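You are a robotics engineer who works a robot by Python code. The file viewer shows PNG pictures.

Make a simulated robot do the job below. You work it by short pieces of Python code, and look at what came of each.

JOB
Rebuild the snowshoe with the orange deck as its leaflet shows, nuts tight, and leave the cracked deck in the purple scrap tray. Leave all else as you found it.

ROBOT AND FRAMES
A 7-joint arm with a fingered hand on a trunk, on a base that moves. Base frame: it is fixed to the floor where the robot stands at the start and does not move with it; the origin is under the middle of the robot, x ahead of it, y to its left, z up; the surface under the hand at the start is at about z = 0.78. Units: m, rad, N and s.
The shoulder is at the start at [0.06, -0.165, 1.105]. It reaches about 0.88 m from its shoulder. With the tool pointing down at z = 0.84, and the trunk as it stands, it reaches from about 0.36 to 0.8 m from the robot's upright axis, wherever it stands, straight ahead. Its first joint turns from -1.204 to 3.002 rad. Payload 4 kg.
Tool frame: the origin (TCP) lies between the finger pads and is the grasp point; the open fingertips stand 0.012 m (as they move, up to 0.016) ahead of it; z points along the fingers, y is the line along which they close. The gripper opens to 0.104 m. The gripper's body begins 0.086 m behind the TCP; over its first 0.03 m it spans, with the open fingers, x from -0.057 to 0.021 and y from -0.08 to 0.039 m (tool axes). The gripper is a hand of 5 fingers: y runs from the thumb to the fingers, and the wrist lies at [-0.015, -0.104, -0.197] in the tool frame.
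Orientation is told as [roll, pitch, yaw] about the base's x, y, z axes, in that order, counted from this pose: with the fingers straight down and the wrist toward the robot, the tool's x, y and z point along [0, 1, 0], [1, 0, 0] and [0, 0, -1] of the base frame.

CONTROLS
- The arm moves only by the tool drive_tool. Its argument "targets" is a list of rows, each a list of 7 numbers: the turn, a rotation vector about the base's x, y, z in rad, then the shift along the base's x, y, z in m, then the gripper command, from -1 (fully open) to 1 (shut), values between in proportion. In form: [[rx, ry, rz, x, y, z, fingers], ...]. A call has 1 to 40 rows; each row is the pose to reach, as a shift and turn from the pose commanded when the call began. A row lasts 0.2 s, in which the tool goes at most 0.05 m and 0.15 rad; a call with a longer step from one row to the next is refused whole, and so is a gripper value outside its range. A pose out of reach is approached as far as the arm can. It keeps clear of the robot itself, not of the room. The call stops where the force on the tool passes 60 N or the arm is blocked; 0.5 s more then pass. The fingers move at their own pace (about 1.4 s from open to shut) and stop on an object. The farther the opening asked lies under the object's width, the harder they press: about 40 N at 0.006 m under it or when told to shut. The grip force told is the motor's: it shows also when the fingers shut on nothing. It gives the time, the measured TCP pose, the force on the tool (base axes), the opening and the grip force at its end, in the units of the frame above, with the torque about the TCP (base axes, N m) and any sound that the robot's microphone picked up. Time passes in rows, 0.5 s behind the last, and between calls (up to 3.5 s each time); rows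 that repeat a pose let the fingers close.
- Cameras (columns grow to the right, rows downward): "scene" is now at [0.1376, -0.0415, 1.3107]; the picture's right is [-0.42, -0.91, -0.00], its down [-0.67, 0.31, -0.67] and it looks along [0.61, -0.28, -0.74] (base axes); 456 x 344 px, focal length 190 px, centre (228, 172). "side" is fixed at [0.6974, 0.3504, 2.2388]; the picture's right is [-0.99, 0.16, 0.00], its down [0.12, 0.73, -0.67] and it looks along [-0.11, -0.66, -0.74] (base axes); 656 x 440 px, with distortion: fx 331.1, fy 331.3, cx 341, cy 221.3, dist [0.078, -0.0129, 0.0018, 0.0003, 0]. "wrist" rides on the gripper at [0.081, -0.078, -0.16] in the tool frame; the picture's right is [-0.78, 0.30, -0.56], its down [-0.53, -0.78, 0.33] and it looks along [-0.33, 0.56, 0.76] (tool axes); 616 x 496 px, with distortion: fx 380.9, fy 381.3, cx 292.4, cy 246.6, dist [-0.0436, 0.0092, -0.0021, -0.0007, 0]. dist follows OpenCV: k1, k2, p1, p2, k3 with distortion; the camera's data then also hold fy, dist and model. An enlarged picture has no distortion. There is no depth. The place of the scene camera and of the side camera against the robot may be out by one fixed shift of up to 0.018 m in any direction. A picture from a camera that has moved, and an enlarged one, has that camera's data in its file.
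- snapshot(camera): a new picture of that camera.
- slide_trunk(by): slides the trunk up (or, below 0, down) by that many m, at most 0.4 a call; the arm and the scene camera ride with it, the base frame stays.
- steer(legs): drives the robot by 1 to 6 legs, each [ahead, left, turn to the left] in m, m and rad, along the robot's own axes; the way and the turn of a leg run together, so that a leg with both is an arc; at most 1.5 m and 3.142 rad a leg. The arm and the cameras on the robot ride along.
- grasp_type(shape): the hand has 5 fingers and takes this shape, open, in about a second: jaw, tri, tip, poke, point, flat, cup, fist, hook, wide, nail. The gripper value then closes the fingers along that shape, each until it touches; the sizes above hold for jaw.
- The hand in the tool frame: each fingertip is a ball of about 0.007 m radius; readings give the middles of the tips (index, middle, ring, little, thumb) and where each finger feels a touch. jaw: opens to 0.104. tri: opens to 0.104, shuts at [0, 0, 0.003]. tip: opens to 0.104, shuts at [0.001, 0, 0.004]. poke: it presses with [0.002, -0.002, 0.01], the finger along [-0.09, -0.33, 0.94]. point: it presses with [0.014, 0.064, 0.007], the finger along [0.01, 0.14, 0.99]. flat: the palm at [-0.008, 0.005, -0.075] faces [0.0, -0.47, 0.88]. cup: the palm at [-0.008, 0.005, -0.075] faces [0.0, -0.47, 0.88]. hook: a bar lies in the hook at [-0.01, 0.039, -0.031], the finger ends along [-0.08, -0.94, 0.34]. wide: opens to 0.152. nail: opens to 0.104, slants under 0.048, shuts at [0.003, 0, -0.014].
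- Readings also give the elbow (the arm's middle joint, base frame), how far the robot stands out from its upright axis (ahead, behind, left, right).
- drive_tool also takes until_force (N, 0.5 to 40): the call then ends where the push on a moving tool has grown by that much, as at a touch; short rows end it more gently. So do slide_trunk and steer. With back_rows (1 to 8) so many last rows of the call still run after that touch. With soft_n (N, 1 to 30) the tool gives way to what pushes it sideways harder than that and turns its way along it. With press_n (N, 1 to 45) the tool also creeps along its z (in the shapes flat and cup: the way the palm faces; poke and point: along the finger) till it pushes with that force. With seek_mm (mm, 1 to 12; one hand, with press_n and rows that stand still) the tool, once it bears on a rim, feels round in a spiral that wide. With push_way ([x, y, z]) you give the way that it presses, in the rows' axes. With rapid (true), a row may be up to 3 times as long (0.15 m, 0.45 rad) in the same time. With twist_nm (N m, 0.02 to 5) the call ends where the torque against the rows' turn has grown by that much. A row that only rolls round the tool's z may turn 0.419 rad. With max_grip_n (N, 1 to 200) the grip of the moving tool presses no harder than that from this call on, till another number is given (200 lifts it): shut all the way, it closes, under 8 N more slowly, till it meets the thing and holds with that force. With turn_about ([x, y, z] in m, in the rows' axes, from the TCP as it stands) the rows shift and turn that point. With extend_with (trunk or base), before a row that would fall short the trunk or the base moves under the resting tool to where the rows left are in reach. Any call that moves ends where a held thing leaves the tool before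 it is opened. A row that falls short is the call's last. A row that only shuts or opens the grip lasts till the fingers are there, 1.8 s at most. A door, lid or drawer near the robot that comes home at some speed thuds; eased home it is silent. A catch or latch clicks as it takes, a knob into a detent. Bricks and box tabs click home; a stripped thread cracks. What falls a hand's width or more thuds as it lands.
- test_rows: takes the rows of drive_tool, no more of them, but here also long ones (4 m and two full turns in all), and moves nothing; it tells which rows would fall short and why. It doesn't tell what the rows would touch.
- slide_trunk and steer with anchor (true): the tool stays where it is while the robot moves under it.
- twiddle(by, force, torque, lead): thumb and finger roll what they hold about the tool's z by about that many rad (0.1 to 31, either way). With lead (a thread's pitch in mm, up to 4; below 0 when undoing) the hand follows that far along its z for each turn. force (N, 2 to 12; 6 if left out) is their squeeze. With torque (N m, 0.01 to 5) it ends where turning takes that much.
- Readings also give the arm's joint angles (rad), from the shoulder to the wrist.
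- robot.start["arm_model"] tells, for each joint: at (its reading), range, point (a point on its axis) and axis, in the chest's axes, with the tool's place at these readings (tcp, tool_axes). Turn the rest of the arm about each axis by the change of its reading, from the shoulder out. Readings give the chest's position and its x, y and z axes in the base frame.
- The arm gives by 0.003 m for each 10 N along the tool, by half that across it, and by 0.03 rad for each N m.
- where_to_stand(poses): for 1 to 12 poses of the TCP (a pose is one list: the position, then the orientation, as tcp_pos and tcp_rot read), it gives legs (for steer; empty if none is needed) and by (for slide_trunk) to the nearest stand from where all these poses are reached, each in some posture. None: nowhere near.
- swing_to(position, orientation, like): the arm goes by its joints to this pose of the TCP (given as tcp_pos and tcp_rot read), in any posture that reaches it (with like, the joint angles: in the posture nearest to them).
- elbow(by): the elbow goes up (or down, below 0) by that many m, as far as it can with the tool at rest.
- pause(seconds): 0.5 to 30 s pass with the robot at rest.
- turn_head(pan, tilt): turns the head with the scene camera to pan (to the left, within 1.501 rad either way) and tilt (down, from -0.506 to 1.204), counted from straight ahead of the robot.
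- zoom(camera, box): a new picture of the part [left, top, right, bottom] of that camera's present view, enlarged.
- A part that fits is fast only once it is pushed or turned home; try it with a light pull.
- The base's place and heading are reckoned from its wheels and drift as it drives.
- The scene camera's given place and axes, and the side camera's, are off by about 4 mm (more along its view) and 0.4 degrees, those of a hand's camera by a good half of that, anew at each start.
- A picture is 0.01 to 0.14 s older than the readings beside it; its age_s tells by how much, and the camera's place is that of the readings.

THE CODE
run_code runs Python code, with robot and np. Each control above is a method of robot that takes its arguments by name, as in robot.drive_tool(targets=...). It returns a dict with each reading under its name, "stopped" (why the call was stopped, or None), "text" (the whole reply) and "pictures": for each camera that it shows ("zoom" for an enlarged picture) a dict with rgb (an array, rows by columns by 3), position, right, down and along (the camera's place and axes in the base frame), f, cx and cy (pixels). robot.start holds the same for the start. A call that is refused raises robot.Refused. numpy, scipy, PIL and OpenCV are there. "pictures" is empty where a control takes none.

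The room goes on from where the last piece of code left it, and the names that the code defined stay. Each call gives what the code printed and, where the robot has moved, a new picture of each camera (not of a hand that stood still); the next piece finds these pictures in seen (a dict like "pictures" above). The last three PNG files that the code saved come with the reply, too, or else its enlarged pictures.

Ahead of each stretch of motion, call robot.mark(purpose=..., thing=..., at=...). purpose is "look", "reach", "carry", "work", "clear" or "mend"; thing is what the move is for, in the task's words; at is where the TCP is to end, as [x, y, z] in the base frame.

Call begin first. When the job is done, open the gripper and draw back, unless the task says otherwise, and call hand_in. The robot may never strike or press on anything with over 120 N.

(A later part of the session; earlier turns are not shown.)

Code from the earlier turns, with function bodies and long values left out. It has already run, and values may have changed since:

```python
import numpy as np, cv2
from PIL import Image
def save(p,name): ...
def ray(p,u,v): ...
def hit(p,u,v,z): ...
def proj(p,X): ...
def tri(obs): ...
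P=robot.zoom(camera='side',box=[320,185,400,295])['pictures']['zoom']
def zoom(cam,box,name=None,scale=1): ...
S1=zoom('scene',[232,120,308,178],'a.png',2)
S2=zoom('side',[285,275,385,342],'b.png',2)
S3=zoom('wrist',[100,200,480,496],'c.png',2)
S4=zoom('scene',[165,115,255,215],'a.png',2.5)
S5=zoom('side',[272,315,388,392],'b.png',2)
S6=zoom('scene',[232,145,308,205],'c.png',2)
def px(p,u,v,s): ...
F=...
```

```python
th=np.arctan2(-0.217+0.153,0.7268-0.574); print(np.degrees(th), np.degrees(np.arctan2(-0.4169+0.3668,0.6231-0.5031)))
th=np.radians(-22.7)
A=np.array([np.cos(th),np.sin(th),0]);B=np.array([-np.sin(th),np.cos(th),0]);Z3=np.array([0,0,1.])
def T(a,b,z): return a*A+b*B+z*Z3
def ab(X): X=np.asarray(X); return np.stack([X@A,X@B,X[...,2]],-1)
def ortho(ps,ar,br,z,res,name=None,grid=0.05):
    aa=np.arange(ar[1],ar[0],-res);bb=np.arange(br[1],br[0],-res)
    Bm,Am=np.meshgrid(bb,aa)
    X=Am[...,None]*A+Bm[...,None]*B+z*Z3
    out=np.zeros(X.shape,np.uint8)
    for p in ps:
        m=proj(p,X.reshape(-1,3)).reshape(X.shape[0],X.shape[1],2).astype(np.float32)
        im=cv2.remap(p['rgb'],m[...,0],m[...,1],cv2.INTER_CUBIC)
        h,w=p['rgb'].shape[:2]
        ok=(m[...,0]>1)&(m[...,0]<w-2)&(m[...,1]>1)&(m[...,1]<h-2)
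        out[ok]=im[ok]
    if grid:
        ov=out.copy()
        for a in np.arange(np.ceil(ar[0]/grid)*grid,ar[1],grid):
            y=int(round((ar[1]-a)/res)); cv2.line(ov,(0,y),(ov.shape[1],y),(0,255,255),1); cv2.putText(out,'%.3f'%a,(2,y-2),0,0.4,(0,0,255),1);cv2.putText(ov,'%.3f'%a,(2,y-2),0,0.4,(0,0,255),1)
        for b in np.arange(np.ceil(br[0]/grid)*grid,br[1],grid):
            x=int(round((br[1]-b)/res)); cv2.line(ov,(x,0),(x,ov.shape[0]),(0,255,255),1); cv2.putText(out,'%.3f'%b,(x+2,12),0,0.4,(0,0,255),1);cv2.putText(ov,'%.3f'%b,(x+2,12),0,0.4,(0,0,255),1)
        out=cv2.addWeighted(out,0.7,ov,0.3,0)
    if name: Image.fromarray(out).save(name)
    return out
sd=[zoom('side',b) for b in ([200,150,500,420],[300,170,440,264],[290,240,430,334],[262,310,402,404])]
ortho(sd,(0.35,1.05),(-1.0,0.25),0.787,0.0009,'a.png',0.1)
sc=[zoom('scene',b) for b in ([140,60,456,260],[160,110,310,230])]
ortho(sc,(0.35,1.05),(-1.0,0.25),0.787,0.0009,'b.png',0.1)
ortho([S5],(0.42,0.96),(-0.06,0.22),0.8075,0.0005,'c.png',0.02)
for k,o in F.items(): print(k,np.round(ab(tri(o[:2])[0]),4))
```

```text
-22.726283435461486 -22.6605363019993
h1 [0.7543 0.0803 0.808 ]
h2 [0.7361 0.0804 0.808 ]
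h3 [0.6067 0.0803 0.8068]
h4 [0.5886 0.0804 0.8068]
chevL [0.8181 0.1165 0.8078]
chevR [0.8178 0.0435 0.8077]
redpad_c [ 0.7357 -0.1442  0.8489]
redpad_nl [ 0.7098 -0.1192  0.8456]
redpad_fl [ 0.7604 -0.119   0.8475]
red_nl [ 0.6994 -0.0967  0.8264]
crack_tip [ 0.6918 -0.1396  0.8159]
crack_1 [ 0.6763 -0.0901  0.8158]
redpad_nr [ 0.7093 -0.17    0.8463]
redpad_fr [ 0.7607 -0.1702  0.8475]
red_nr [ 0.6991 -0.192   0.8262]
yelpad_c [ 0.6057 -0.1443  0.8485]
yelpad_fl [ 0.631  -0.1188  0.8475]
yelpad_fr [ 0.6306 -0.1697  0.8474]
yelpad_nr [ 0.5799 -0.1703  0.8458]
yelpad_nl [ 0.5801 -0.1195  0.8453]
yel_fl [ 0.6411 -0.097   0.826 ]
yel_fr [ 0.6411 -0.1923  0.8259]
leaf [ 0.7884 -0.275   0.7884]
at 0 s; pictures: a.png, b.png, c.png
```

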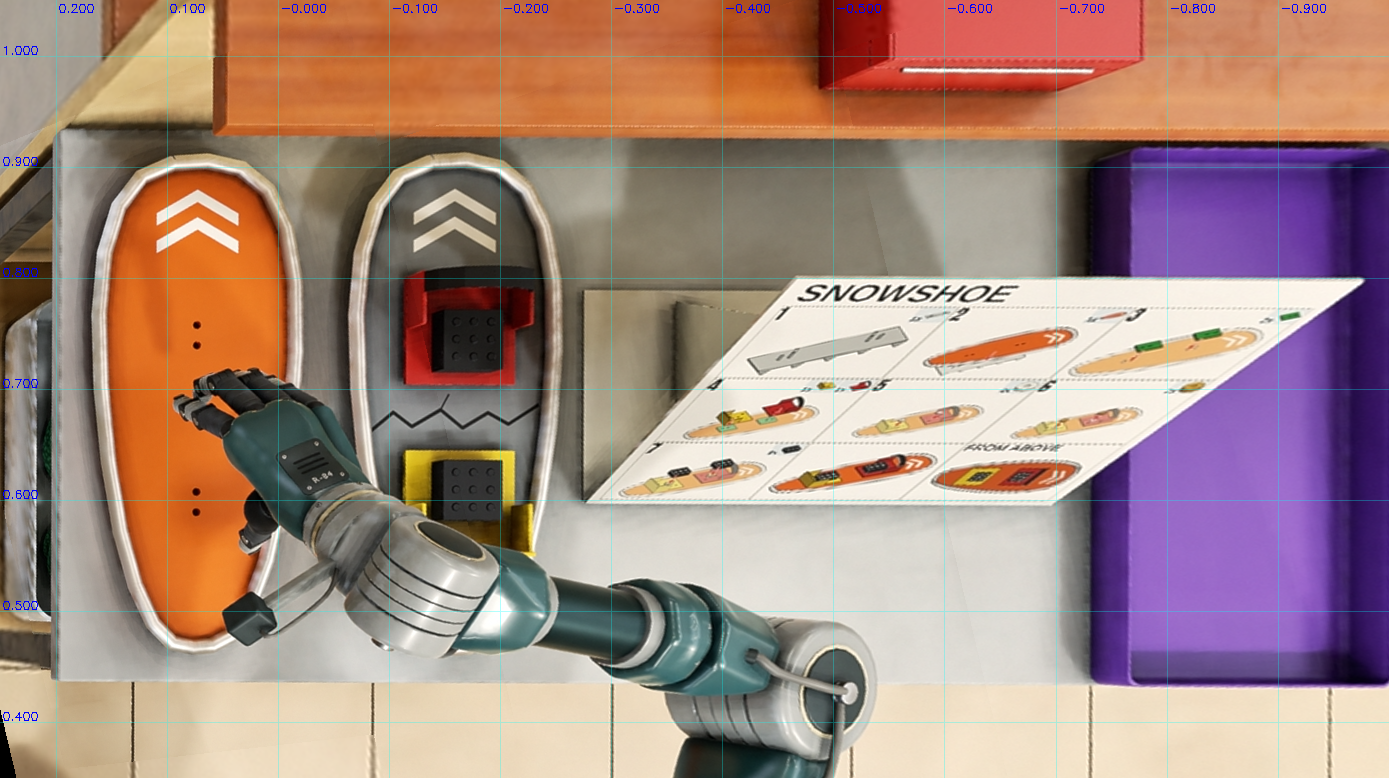

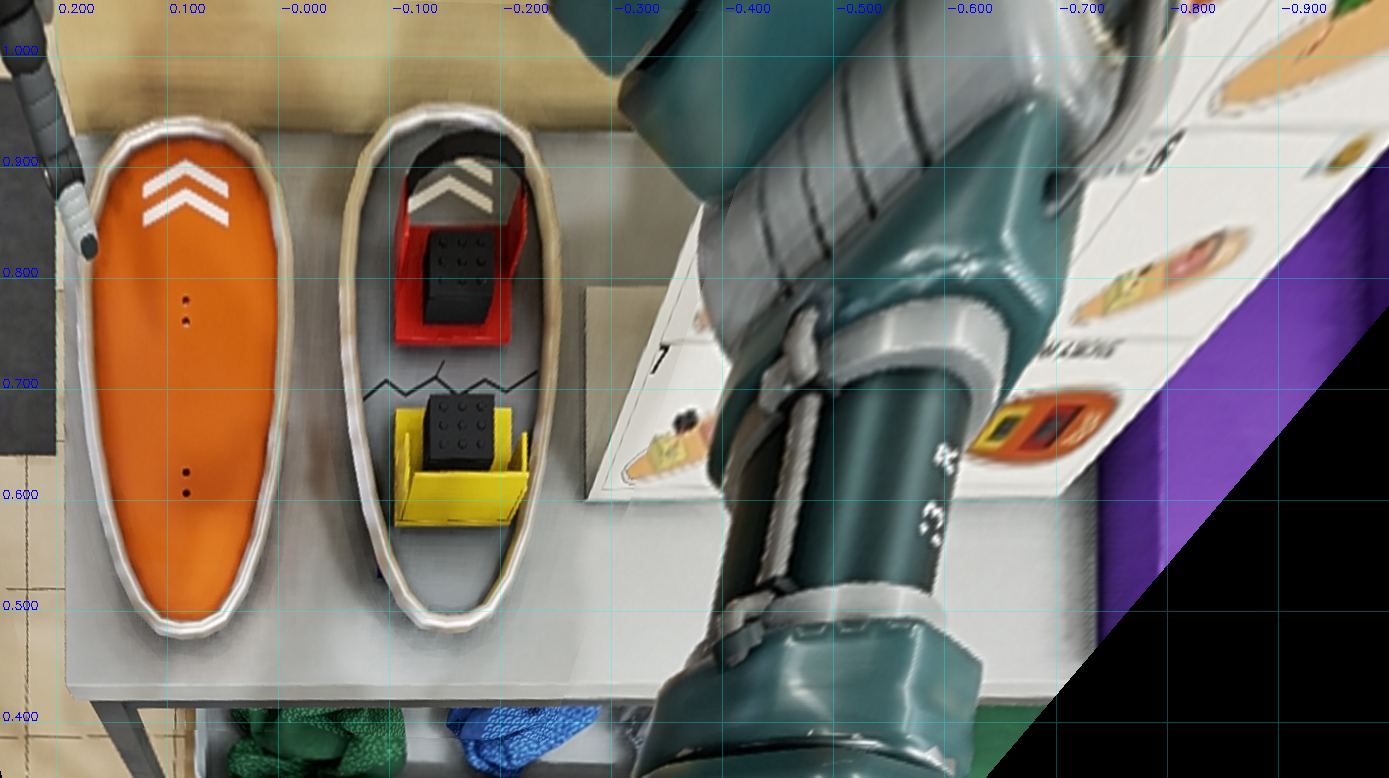

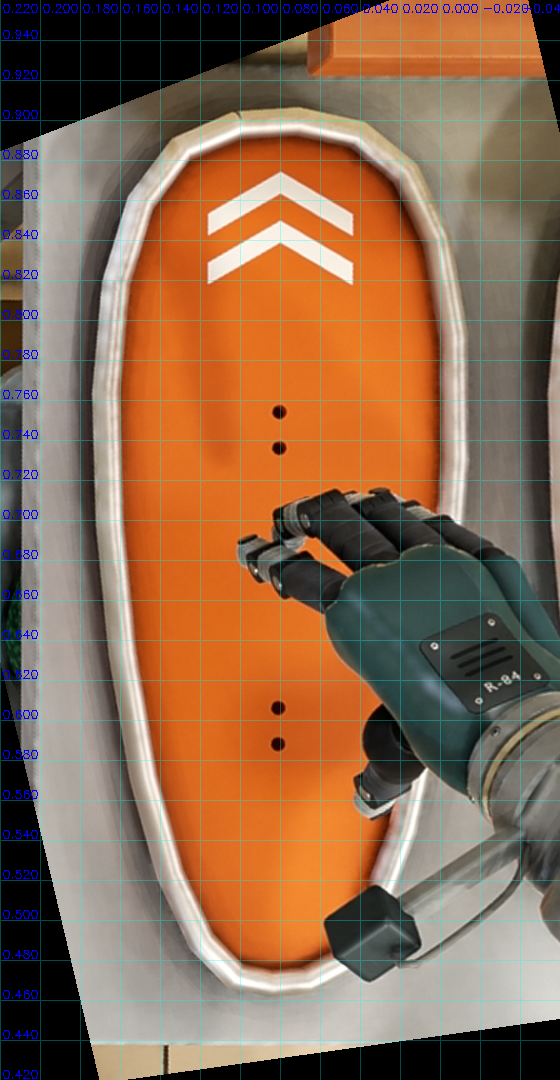

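```python
from scipy.spatial.transform import Rotation as Rot
G={
'strap_nearL':[px(S1,238,127,2),px(S2,449,416,2)],
'strap_nearR':[px(S1,500,124,2),px(S2,518,192,2)],
'rwall_L_top_near':[px(S1,242,168,2),px(S2,523,433,2)],
'rwall_R_top_near':[px(S1,520,165,2),px(S2,592,205,2)],
'rwall_L_top_far':[px(S1,224,97,2),px(S2,399,410,2)],
'ywall_R_top_far':[px(S1,628,504,2),px(S2,1012,297,2)],
'ywall_L_top_far':[px(S1,309,513,2),px(S2,960,532,2)],
'yback_R_top':[px(S1,665,584,2),px(S2,1132,316,2)],
}
for k,o in G.items():
    X,e=tri(o); print(k,np.round(ab(X),4),e)
# strap apex and yellow wall in the plane b=-0.1443
def hitb(p,u,v,b):
    o,d=ray(p,u,v); return o+d*(b-o@B)/(d@B)
def hita(p,u,v,a):
    o,d=ray(p,u,v); return o+d*(a-o@A)/(d@A)
print('strap apex near',ab(hita(*px(S1,370,66,2),0.775)),'far',ab(hita(*px(S1,370,32,2),0.795)))
print('yellow rear bottom',ab(hit(*px(S6,316,386,2),0.826)),ab(hit(*px(S6,642,378,2),0.826)))
print('blue',ab(hit(*px(S6,284,518,2),0.786)))
L=zoom('scene',[296,72,452,190])
print('leaflet TR',ab(tri([(L,425,28),(P,302,18)])[0]),'BR',ab(tri([(L,350,286),(P,399,168)])[0]),'BL',ab(tri([(L,22,296),(P,345,417)])[0]))
R0=np.array([[0,1,0],[1,0,0],[0,0,-1.]]).T
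def Rtool(rpy): return Rot.from_euler('xyz',rpy).as_matrix()@R0
st=robot.start
def row_to(p,R,g,p0,R0_):
    return list(Rot.from_matrix(R@R0_.T).as_rotvec())+list(np.array(p)-p0)+[g]
p0=np.array(st['tcp_pos']);Rc=Rtool(st['tcp_rot'])
for yaw in (0,-45,-90,90):
  for nm,pt in (('red',T(.736,-.144,.83)),('yel',T(.606,-.144,.83)),('lay',T(.5,-.6,.8))):
    R=Rtool([0,0,th+np.radians(yaw)])
    r=robot.test_rows(targets=[row_to(pt+[0,0,.12],R,-1,p0,Rc),row_to(pt,R,-1,p0,Rc)])
    print(yaw,nm,r['text'] if isinstance(r,dict) else r)
```

```text
strap_nearL [ 0.7746 -0.0995  0.8556] [array([-1. ,  0.7]), array([-0.1, -1.3])]
strap_nearR [ 0.7744 -0.1896  0.8554] [array([ 0.4, -0.1]), array([-0.2,  0.3])]
rwall_L_top_near [ 0.7472 -0.0974  0.859 ] [array([-1. ,  0.7]), array([-0.1, -1.2])]
rwall_R_top_near [ 0.7466 -0.1896  0.8586] [array([-0.6,  0.4]), array([-0.1, -0.7])]
rwall_L_top_far [ 0.792  -0.097   0.8559] [array([-0.5,  0.4]), array([-0.1, -0.7])]
ywall_R_top_far [ 0.5928 -0.1905  0.8542] [array([-0.7,  0.4]), array([-0.1, -0.7])]
ywall_L_top_far [ 0.5933 -0.099   0.853 ] [array([-1. ,  0.7]), array([-0.2, -1.2])]
yback_R_top [ 0.5498 -0.187   0.8664] [array([-2.2,  1.1]), array([ 0., -2.])]
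strap apex near [ 0.775      -0.14198088  0.87902662] far [ 0.795      -0.14512152  0.87886428]
yellow rear bottom [ 0.54835765 -0.09719458  0.826     ] [ 0.54819499 -0.19253914  0.826     ]
blue [ 0.5308002  -0.08978974  0.786     ]
leaflet TR [ 0.74470043 -0.69063486  1.05222344] BR [ 0.59506164 -0.69070618  0.79540948] BL [ 0.59535285 -0.27441048  0.791796  ]
0 red every row is in reach
fingertips at the last pose, as now bent (base frame): [[0.679, -0.433, 0.826], [0.673, -0.449, 0.825], [0.666, -0.465, 0.829], [0.659, -0.478, 0.849], [0.568, -0.393, 0.827]]
0 yel every row is in reach
fingertips at the last pose, as now bent (base frame): [[0.559, -0.383, 0.826], [0.553, -0.399, 0.825], [0.546, -0.415, 0.829], [0.539, -0.428, 0.849], [0.448, -0.343, 0.827]]
0 lay would fall short: row 1, 2 (row 1: joint 7 at its end (1 is at the shoulder); short by 0.21 m and 0.122 rad; another posture of the arm reaches the last pose; with extend_with the robot looks for a place from which the rows are in reach)
fingertips at the last pose, as now bent (base frame): [[0.285, -0.763, 0.796], [0.279, -0.779, 0.795], [0.273, -0.794, 0.799], [0.265, -0.807, 0.819], [0.175, -0.723, 0.797]]
-45 red every row is in reach
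fingertips at the last pose, as now bent (base frame): [[0.65, -0.468, 0.826], [0.635, -0.475, 0.825], [0.619, -0.481, 0.829], [0.605, -0.485, 0.849], [0.6, -0.362, 0.827]]
-45 yel every row is in reach
fingertips at the last pose, as now bent (base frame): [[0.53, -0.417, 0.826], [0.515, -0.425, 0.825], [0.499, -0.431, 0.829], [0.485, -0.435, 0.849], [0.48, -0.311, 0.827]]
-45 lay every row is in reach
fingertips at the last pose, as now bent (base frame): [[0.257, -0.797, 0.796], [0.241, -0.805, 0.795], [0.225, -0.811, 0.799], [0.211, -0.815, 0.819], [0.207, -0.691, 0.797]]
-90 red every row is in reach
fingertips at the last pose, as now bent (base frame): [[0.606, -0.472, 0.826], [0.59, -0.466, 0.825], [0.574, -0.46, 0.829], [0.561, -0.452, 0.849], [0.645, -0.362, 0.827]]
-90 yel every row is in reach
fingertips at the last pose, as now bent (base frame): [[0.486, -0.422, 0.826], [0.47, -0.416, 0.825], [0.454, -0.41, 0.829], [0.441, -0.402, 0.849], [0.526, -0.312, 0.827]]
-90 lay every row is in reach
fingertips at the last pose, as now bent (base frame): [[0.212, -0.802, 0.796], [0.196, -0.796, 0.795], [0.18, -0.789, 0.799], [0.167, -0.782, 0.819], [0.252, -0.691, 0.797]]
90 red would fall short: row 1, 2 (row 1: joint 7 at its end (1 is at the shoulder); short by 0.192 m and 0.716 rad; another posture of the arm reaches the last pose; with extend_with the robot looks for a place from which the rows are in reach)
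fingertips at the last pose, as now bent (base frame): [[0.64, -0.36, 0.826], [0.656, -0.366, 0.825], [0.671, -0.373, 0.829], [0.684, -0.38, 0.849], [0.6, -0.471, 0.827]]
90 yel would fall short: row 1, 2 (row 1: joint 7 at its end (1 is at the shoulder); short by 0.156 m and 0.646 rad; another posture of the arm reaches the last pose; with extend_with the robot looks for a place from which the rows are in reach)
fingertips at the last pose, as now bent (base frame): [[0.52, -0.31, 0.826], [0.536, -0.316, 0.825], [0.551, -0.322, 0.829], [0.564, -0.33, 0.849], [0.48, -0.42, 0.827]]
90 lay would fall short: row 1, 2 (row 1: joint 7 at its end (1 is at the shoulder); short by 0.505 m and 0.803 rad; no clear posture reaches the last pose from here; it does with the base 0.0 m ahead and -0.1 to the left; it does with the tool turned by [-0.489, 0.209, 0.0] rad about the base axes; with extend_with the robot looks for a place from which the rows are in reach)
fingertips at the last pose, as now bent (base frame): [[0.246, -0.69, 0.796], [0.262, -0.696, 0.795], [0.278, -0.702, 0.799], [0.291, -0.71, 0.819], [0.206, -0.8, 0.797]]
at 0 s; pictures: scene, wrist, side, 024_zoom.png
```

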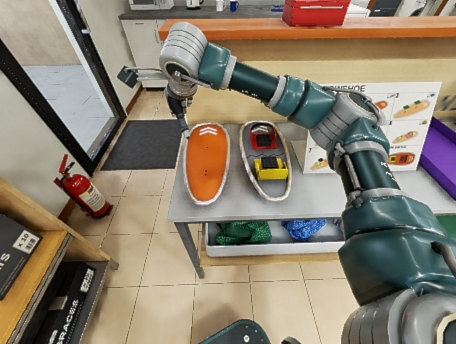

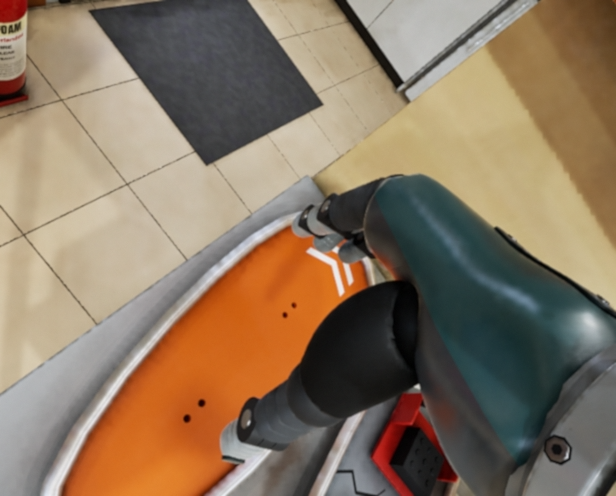

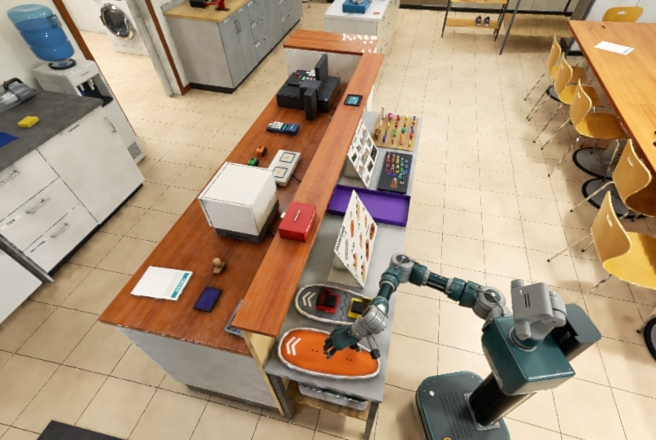

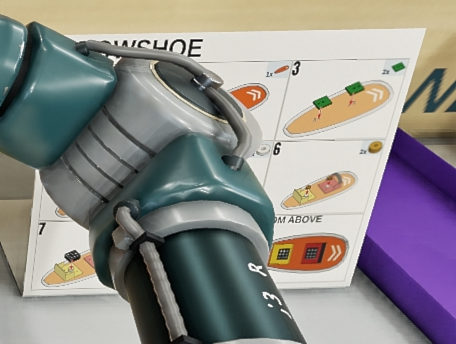

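```python
C1=zoom('scene',[110,0,270,130],'a.png',2)
C2=zoom('side',[215,270,335,400],'b.png',2)
C3=zoom('scene',[150,80,220,145],'c.png',2)
```

```text
at 0 s; pictures: a.png, b.png, c.png
```

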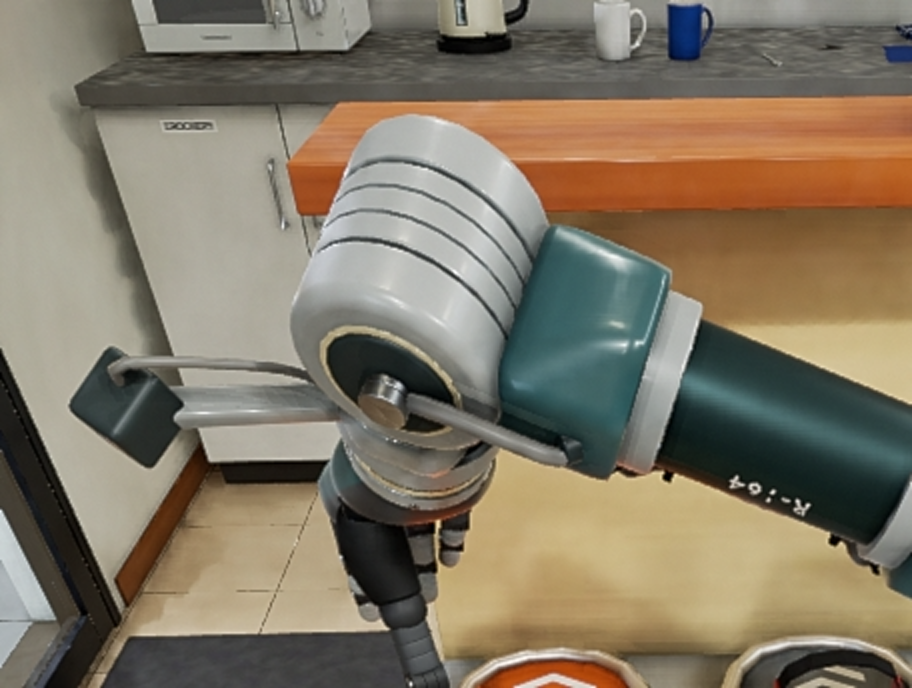

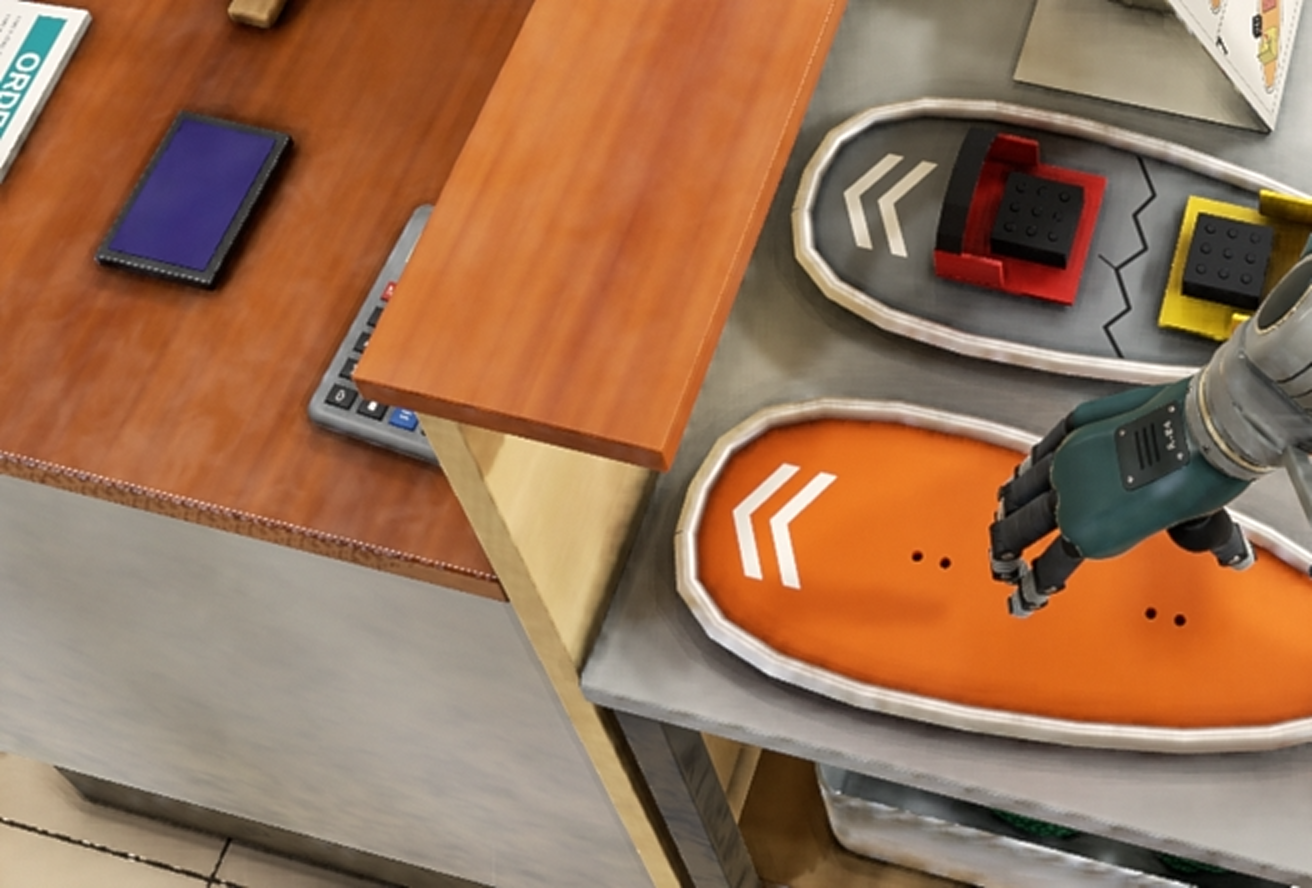

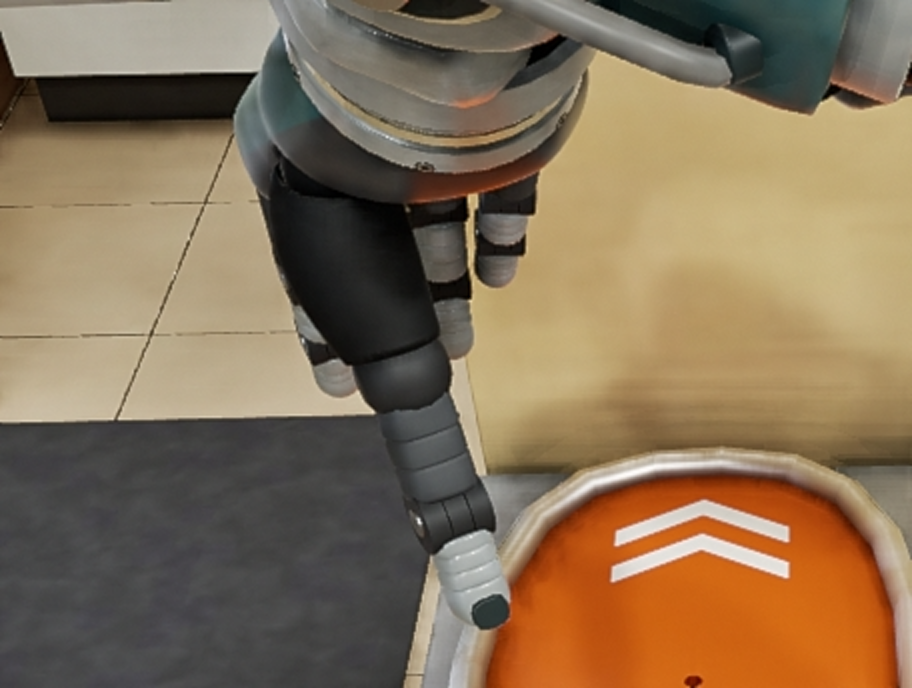

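```python
print('counter top corner',ab(tri([px(C1,289,164,2),px(C2,664,452,2)])[0]),tri([px(C1,289,164,2),px(C2,664,452,2)])[1])
print('counter bottom corner',ab(tri([px(C1,299,214,2),px(C2,668,471,2)])[0]))
tips=np.array(st['fingertips'])@Rc.T+p0
print('thumb true',tips[4],'seen',tri([px(C3,477,596,2),px(S5,991,418,2)]))
print('index true',tips[0],'seen',tri([px(C3,337,372,2),px(S5,629,494,2)]))
print(proj(C3,tips)*2, proj(S5,tips)*2, proj(S3,tips)*2)
print(robot.start['text'])
```

```text
counter top corner [0.82068119 0.19375617 1.17718133] [array([ 0.3, -0.3]), array([-0. ,  0.5])]
counter bottom corner [0.82196227 0.19414663 1.15413216]
thumb true [ 0.55739783 -0.1091956   1.00115821] seen (array([ 0.55184531, -0.11101598,  1.0022568 ]), [array([-1.3,  1. ]), array([-0.4, -1.3])])
index true [ 0.67419778 -0.10319561  1.00105341] seen (array([ 0.67199141, -0.10556969,  1.0005405 ]), [array([ 0.2, -0.1]), array([-0.1,  0.2])])
[[326.44334265 367.78460088]
 [383.54278266 360.95847792]
 [439.92672244 332.3544376 ]
 [480.89032094 263.97722505]
 [461.29184346 590.43320379]] [[622.55064702 501.79505012]
 [612.07425452 455.1128373 ]
 [605.66030316 396.09399187]
 [600.99820196 328.78324863]
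 [973.96855482 424.46407585]] [[672.3369608  103.88363194]
 [731.07785932 150.8033397 ]
 [814.18862032 191.91782271]
 [937.82955314 207.48141668]
 [468.48670631 782.65282489]]
time_s: 0.0
tcp_pos: [0.6162, -0.1089, 1.0033]
tcp_rot: [0.002, 0.001, 0.0]
ft_force: [0.7, 1.0, -0.8]
moment: [0.02, 0.01, 0.01]
width: 0.1037
grip_force: 0.2
shape: jaw
fingertips: [[0.0057, 0.058, 0.0022], [-0.0107, 0.0593, 0.0048], [-0.0282, 0.0589, -0.0003], [-0.0431, 0.0578, -0.0187], [-0.0003, -0.0588, 0.0022]]
joint angles: [1.527, 0.698, -1.223, 1.721, -2.096, 1.524, -2.201]
elbow: [0.3309, -0.3681, 1.1004]
trunk travel left (down, up): [-0.6, 0.31]
robot x, y, heading: [0.0018, -0.0006, -0.002]
stands out: [0.693, 0.24, 0.24, 0.448]
chest position: [0.0028, -0.0028, 1.1051]
chest axes: [[1.0, 0.0, -0.0029], [0.0, 1.0, 0.0024], [0.0029, -0.0024, 1.0]]
head pan, tilt: [-0.429, 0.831]
at 0 s; pictures: none, as the robot has not moved
```

```python
from scipy.spatial.transform import Slerp
class S: pass
S.r=robot.start; S.p=np.array(S.r['tcp_pos']); S.R=Rtool(S.r['tcp_rot']); S.g=-1.0; S.log=[]
def RY(deg): return Rtool([0,0,th+np.radians(deg)])
def gw(w,full=0.104): return float(np.clip(1-2*w/full,-1,1))
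def meas(r=None):
    r=r or S.r; return np.array(r['tcp_pos']),Rtool(r['tcp_rot'])
def show(r=None,full=False):
    r=r or S.r; p,R=meas(r)
    e=np.degrees(Rot.from_matrix(R@RY(-90).T).as_rotvec())
    print('t',r.get('time_s'),'stop',r['stopped'],'| abz',np.round(ab(p),4),'rot(a,b,z)',np.round(ab(e),2),'cmd',np.round(ab(S.p),4),'| F',np.round(ab(np.array(r['ft_force'])),1),'M',np.round(ab(np.array(r['moment'])),2),'w',r['width'],'grip',r['grip_force'])
    if full: print(r['text'])
    else:
        for l in r['text'].split('\n'):
            if not l.startswith(('time_s','tcp_','ft_force','moment','width','grip_force','shape','fingertips','joint angles','elbow','trunk travel','robot x','stands out','chest','head pan')): print('   ',l)
def sync(): S.p,S.R=meas()
def rows_of(poses):
    return [[float(x) for x in list(Rot.from_matrix(R@S.R.T).as_rotvec())+list(p-S.p)+[g]] for p,R,g in poses]
def path(wps,v=0.04,w=0.12,rad=0.03,vend=None):
    # wps: (pos, R or None, g or None[, speed]); rounded corners, eased ends
    ps=[S.p];Rs=[S.R];gs=[S.g];vs=[]
    for q in wps:
        ps.append(np.array(q[0],float));Rs.append(Rs[-1] if q[1] is None else q[1]);gs.append(gs[-1] if q[2] is None else q[2]);vs.append(q[3] if len(q)>3 else v)
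    n=len(wps);ps=np.array(ps)
    sl=Slerp(np.arange(n+1),Rot.from_matrix(np.array(Rs)))
    L=np.linalg.norm(np.diff(ps,axis=0),axis=1)
    ang=np.array([np.linalg.norm(Rot.from_matrix(Rs[i+1]@Rs[i].T).as_rotvec()) for i in range(n)])
    u=np.linspace(0,n,n*200+1);seg=np.minimum(u.astype(int),n-1)
    X=np.stack([np.interp(u,np.arange(n+1),ps[:,k]) for k in range(3)],-1)
    for i in range(1,n):
        if L[i-1]<1e-5 or L[i]<1e-5: continue
        d=min(rad,0.45*L[i-1],0.45*L[i]);u0=i-d/L[i-1];u1=i+d/L[i]
        a_=ps[i]+(ps[i-1]-ps[i])*d/L[i-1];c_=ps[i]+(ps[i+1]-ps[i])*d/L[i]
        m=(u>u0)&(u<u1);t=np.where(u[m]<i,0.5*(u[m]-u0)/(i-u0),0.5+0.5*(u[m]-i)/(u1-i))[:,None]
        X[m]=(1-t)**2*a_+2*t*(1-t)*ps[i]+t**2*c_
    dl=np.linalg.norm(np.diff(X,axis=0),axis=1);sg=seg[:-1]
    dt=np.maximum(np.maximum(dl/np.array(vs)[sg],ang[sg]/200/w),1e-4)
    tt=np.r_[0,np.cumsum(dt)];Tt=tt[-1]
    N=int(np.ceil(Tt+1.0)); k=np.ones(N)
    if N>2: k[0]=k[-1]=0.5
    s=np.cumsum(k)/k.sum()*Tt
    uu=np.clip(np.interp(s,tt,u),0,n)
    return [(np.array([np.interp(x,u,X[:,j]) for j in range(3)]),sl([x]).as_matrix()[0],float(np.interp(x,np.arange(n+1),gs))) for x in uu]
def clear_of(poses):
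    # least clearance of camera / wrist / hand spheres from leaflet, counter top and panel
    sph={'cam':([0.085,-0.085,-0.17],0.033),'wrist':([-0.015,-0.104,-0.197],0.06),'wtop':([-0.015,-0.135,-0.25],0.06),'palm':([-0.015,-0.02,-0.10],0.055),'fing':([-0.01,0.04,-0.04],0.035)}
    best={}
    for p,R,g in poses:
        for k,(c,r) in sph.items():
            a,b,z=ab(p+R@np.array(c))
            t=np.clip(((a-0.598)*0.5+(z-0.79)*0.866),0,0.305);q=np.array([0.598+0.5*t,np.clip(b,-0.69,-0.27),0.79+0.866*t])
            for o,d in (('leaflet',np.linalg.norm(q-[a,b,z])),('counter',np.hypot(max(0.822-a,0),max(1.148-z,z-1.178,0))),('panel',0.93-a)):
                if d-r<best.get(o,(9,))[0]: best[o]=(round(float(d-r),3),k)
    return best
def run(poses,quiet=False,**kw):
    for i in range(0,len(poses),40):
        ch=poses[i:i+40]
        r=robot.drive_tool(targets=rows_of(ch),**kw); S.r=r; S.g=ch[-1][2]
        if r['stopped'] or any(k in kw for k in('press_n','soft_n','seek_mm')): sync()
        else: S.p,S.R=ch[-1][0].copy(),ch[-1][1].copy()
        if not quiet: show()
        if r['stopped']: break
    return r
def go(wps,v=0.04,w=0.12,rad=0.03,hold=0,**kw):
    ps=path(wps,v,w,rad); ps+= [ps[-1]]*hold
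    c=clear_of(ps)
    assert min(x[0] for x in c.values())>0.004,c
    return run(ps,**kw)
def mark(purpose,thing,at): robot.mark(purpose=purpose,thing=thing,at=[float(x) for x in at])
tgt=T(0.731,-0.141,0.90)
mark('reach','black pad on the red binding',T(0.731,-0.141,0.835))
S.r=robot.grasp_type(shape='tri'); show(full=True)
ps=path([(T(0.68,-0.10,0.95),RY(-75),gw(0.08)),(tgt,RY(-90),gw(0.068))])
print(len(ps),clear_of(ps)); print(robot.test_rows(targets=rows_of(ps))['text'])
```

```text
t 0.9 stop None | abz [0.6102 0.1373 1.0038] rot(a,b,z) [ 1.5000e-01 -2.0000e-02  1.1264e+02] cmd [0.6105 0.1373 1.0033] | F [ 0.9 -0.4 -0.3] M [0.   0.02 0.01] w 0.102 grip 0.0
time_s: 0.9
tcp_pos: [0.6159, -0.1088, 1.0038]
tcp_rot: [0.002, 0.001, -0.001]
ft_force: [0.7, -0.7, -0.3]
moment: [0.01, 0.02, 0.01]
width: 0.102
grip_force: 0.0
shape: tri
fingertips: [[0.009, 0.0574, 0.0031], [-0.0091, 0.0589, 0.0042], [-0.0246, -0.0079, -0.0497], [-0.036, -0.009, -0.0566], [-0.0003, -0.0588, 0.0022]]
joint angles: [1.527, 0.698, -1.222, 1.721, -2.094, 1.524, -2.199]
elbow: [0.3309, -0.3681, 1.1004]
trunk travel left (down, up): [-0.6, 0.31]
robot x, y, heading: [0.0018, -0.0006, -0.002]
stands out: [0.692, 0.24, 0.24, 0.448]
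chest position: [0.0027, -0.0028, 1.1051]
chest axes: [[1.0, 0.0, -0.0029], [0.0, 1.0, 0.0024], [0.0029, -0.0024, 1.0]]
head pan, tilt: [-0.429, 0.831]
18 {'leaflet': (0.059, 'fing'), 'counter': (0.038, 'cam'), 'panel': (0.081, 'cam')}
every row is in reach
fingertips at the last pose, as now bent (base frame): [[0.605, -0.468, 0.896], [0.588, -0.462, 0.895], [0.599, -0.394, 0.949], [0.59, -0.388, 0.955], [0.642, -0.357, 0.897]]
at 1 s; pictures: scene, wrist, side
```

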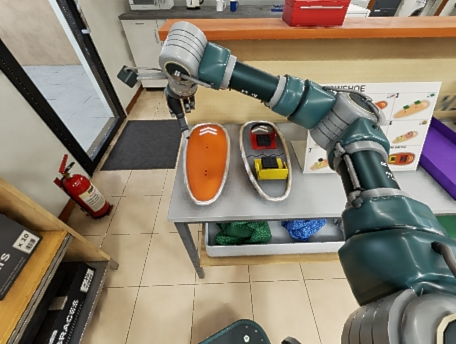

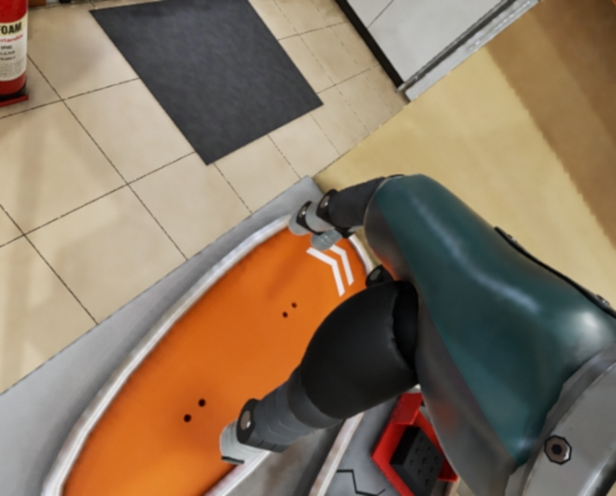

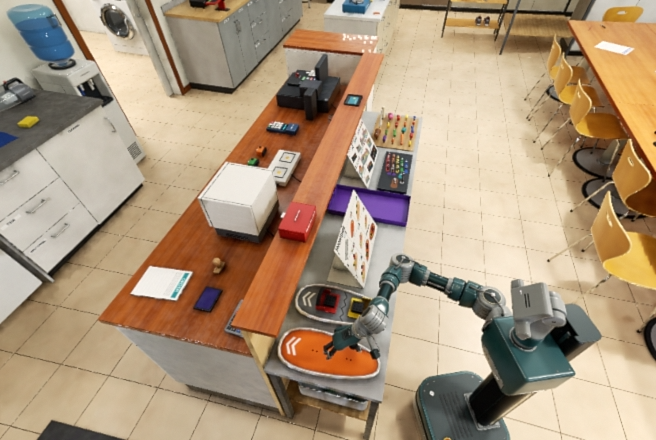

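```python
sync()
go([(T(0.68,-0.10,0.95),RY(-75),gw(0.08)),(T(0.729,-0.141,0.895),RY(-90),gw(0.068))])
show(full=True)
```

```text
t 5.1 stop None | abz [ 0.7288 -0.1395  0.8903] rot(a,b,z) [-0.11  0.23  0.06] cmd [ 0.729 -0.141  0.895] | F [1.  0.3 0.1] M [-0.    0.01  0.01] w 0.062 grip 0.0
    joints allow a turn about the tool's z of: [0.524, -1.92]
t 5.1 stop None | abz [ 0.7288 -0.1395  0.8903] rot(a,b,z) [-0.11  0.23  0.06] cmd [ 0.729 -0.141  0.895] | F [1.  0.3 0.1] M [-0.    0.01  0.01] w 0.062 grip 0.0
time_s: 5.1
tcp_pos: [0.6185, -0.4099, 0.8903]
tcp_rot: [-0.004, -0.002, -1.966]
ft_force: [1.0, -0.1, 0.1]
moment: [0.0, 0.01, 0.01]
width: 0.062
grip_force: 0.0
shape: tri
fingertips: [[0.0089, 0.0427, 0.005], [-0.0092, 0.0358, 0.0041], [-0.0247, -0.0063, -0.0553], [-0.0367, -0.0082, -0.0631], [0.0019, -0.032, 0.0034]]
joint angles: [1.717, 0.695, -1.934, 0.995, -1.845, 1.81, -0.937]
elbow: [0.3291, -0.3697, 1.1355]
joints allow a turn about the tool's z of: [0.524, -1.92]
trunk travel left (down, up): [-0.6, 0.31]
robot x, y, heading: [0.0018, -0.0006, -0.002]
stands out: [0.7, 0.24, 0.24, 0.474]
chest position: [0.0038, -0.0029, 1.1039]
chest axes: [[1.0, -0.0001, -0.0032], [0.0001, 1.0, 0.0031], [0.0032, -0.0031, 1.0]]
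head pan, tilt: [-0.429, 0.831]
at 5 s; pictures: scene, wrist, side
```

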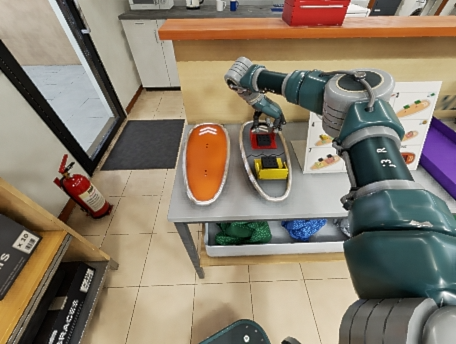

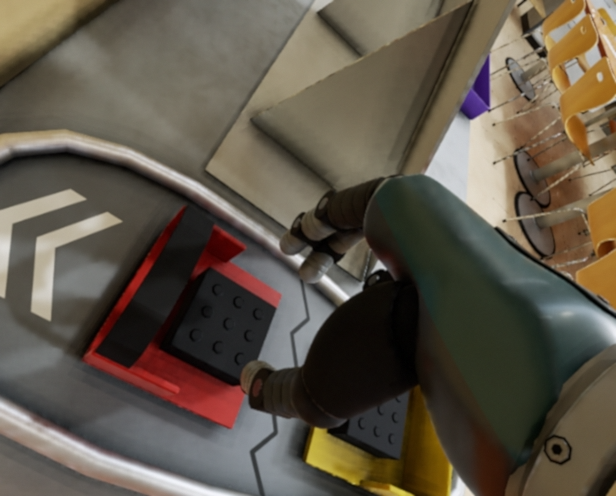

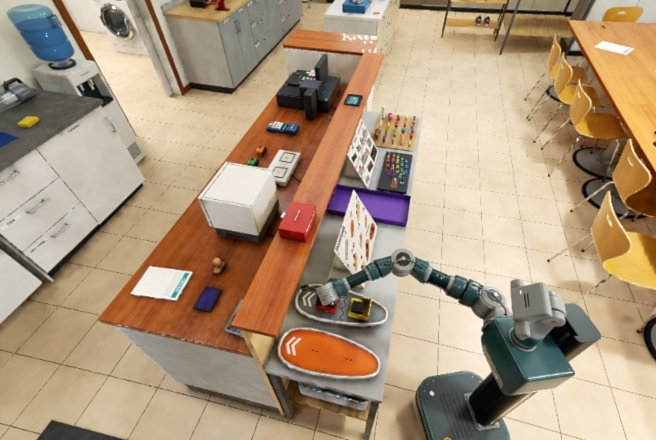

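```python
r=robot.snapshot(camera='wrist'); print(r.keys()); print(r['text'])
W1=zoom('wrist',[70,190,330,440],'a.png',2)
W2=zoom('wrist',[230,330,470,496],'b.png',2)
D1=zoom('side',[290,270,400,344],'c.png',2)
print({k:v for k,v in W1.items() if k!='rgb'})
```

```text
dict_keys(['stopped', 'text', 'taken', 'pictures'])
taken
{'position': array([ 0.7224, -0.3695,  1.0513]), 'right': array([-0.8274,  0.026 ,  0.561 ]), 'down': array([-0.1969,  0.9222, -0.3331]), 'along': array([-0.526 , -0.386 , -0.7578]), 'f': 745.2, 'cx': 493.6, 'cy': 111.6, 'age_s': 0.046}
at 5 s; pictures: a.png, b.png, c.png
```

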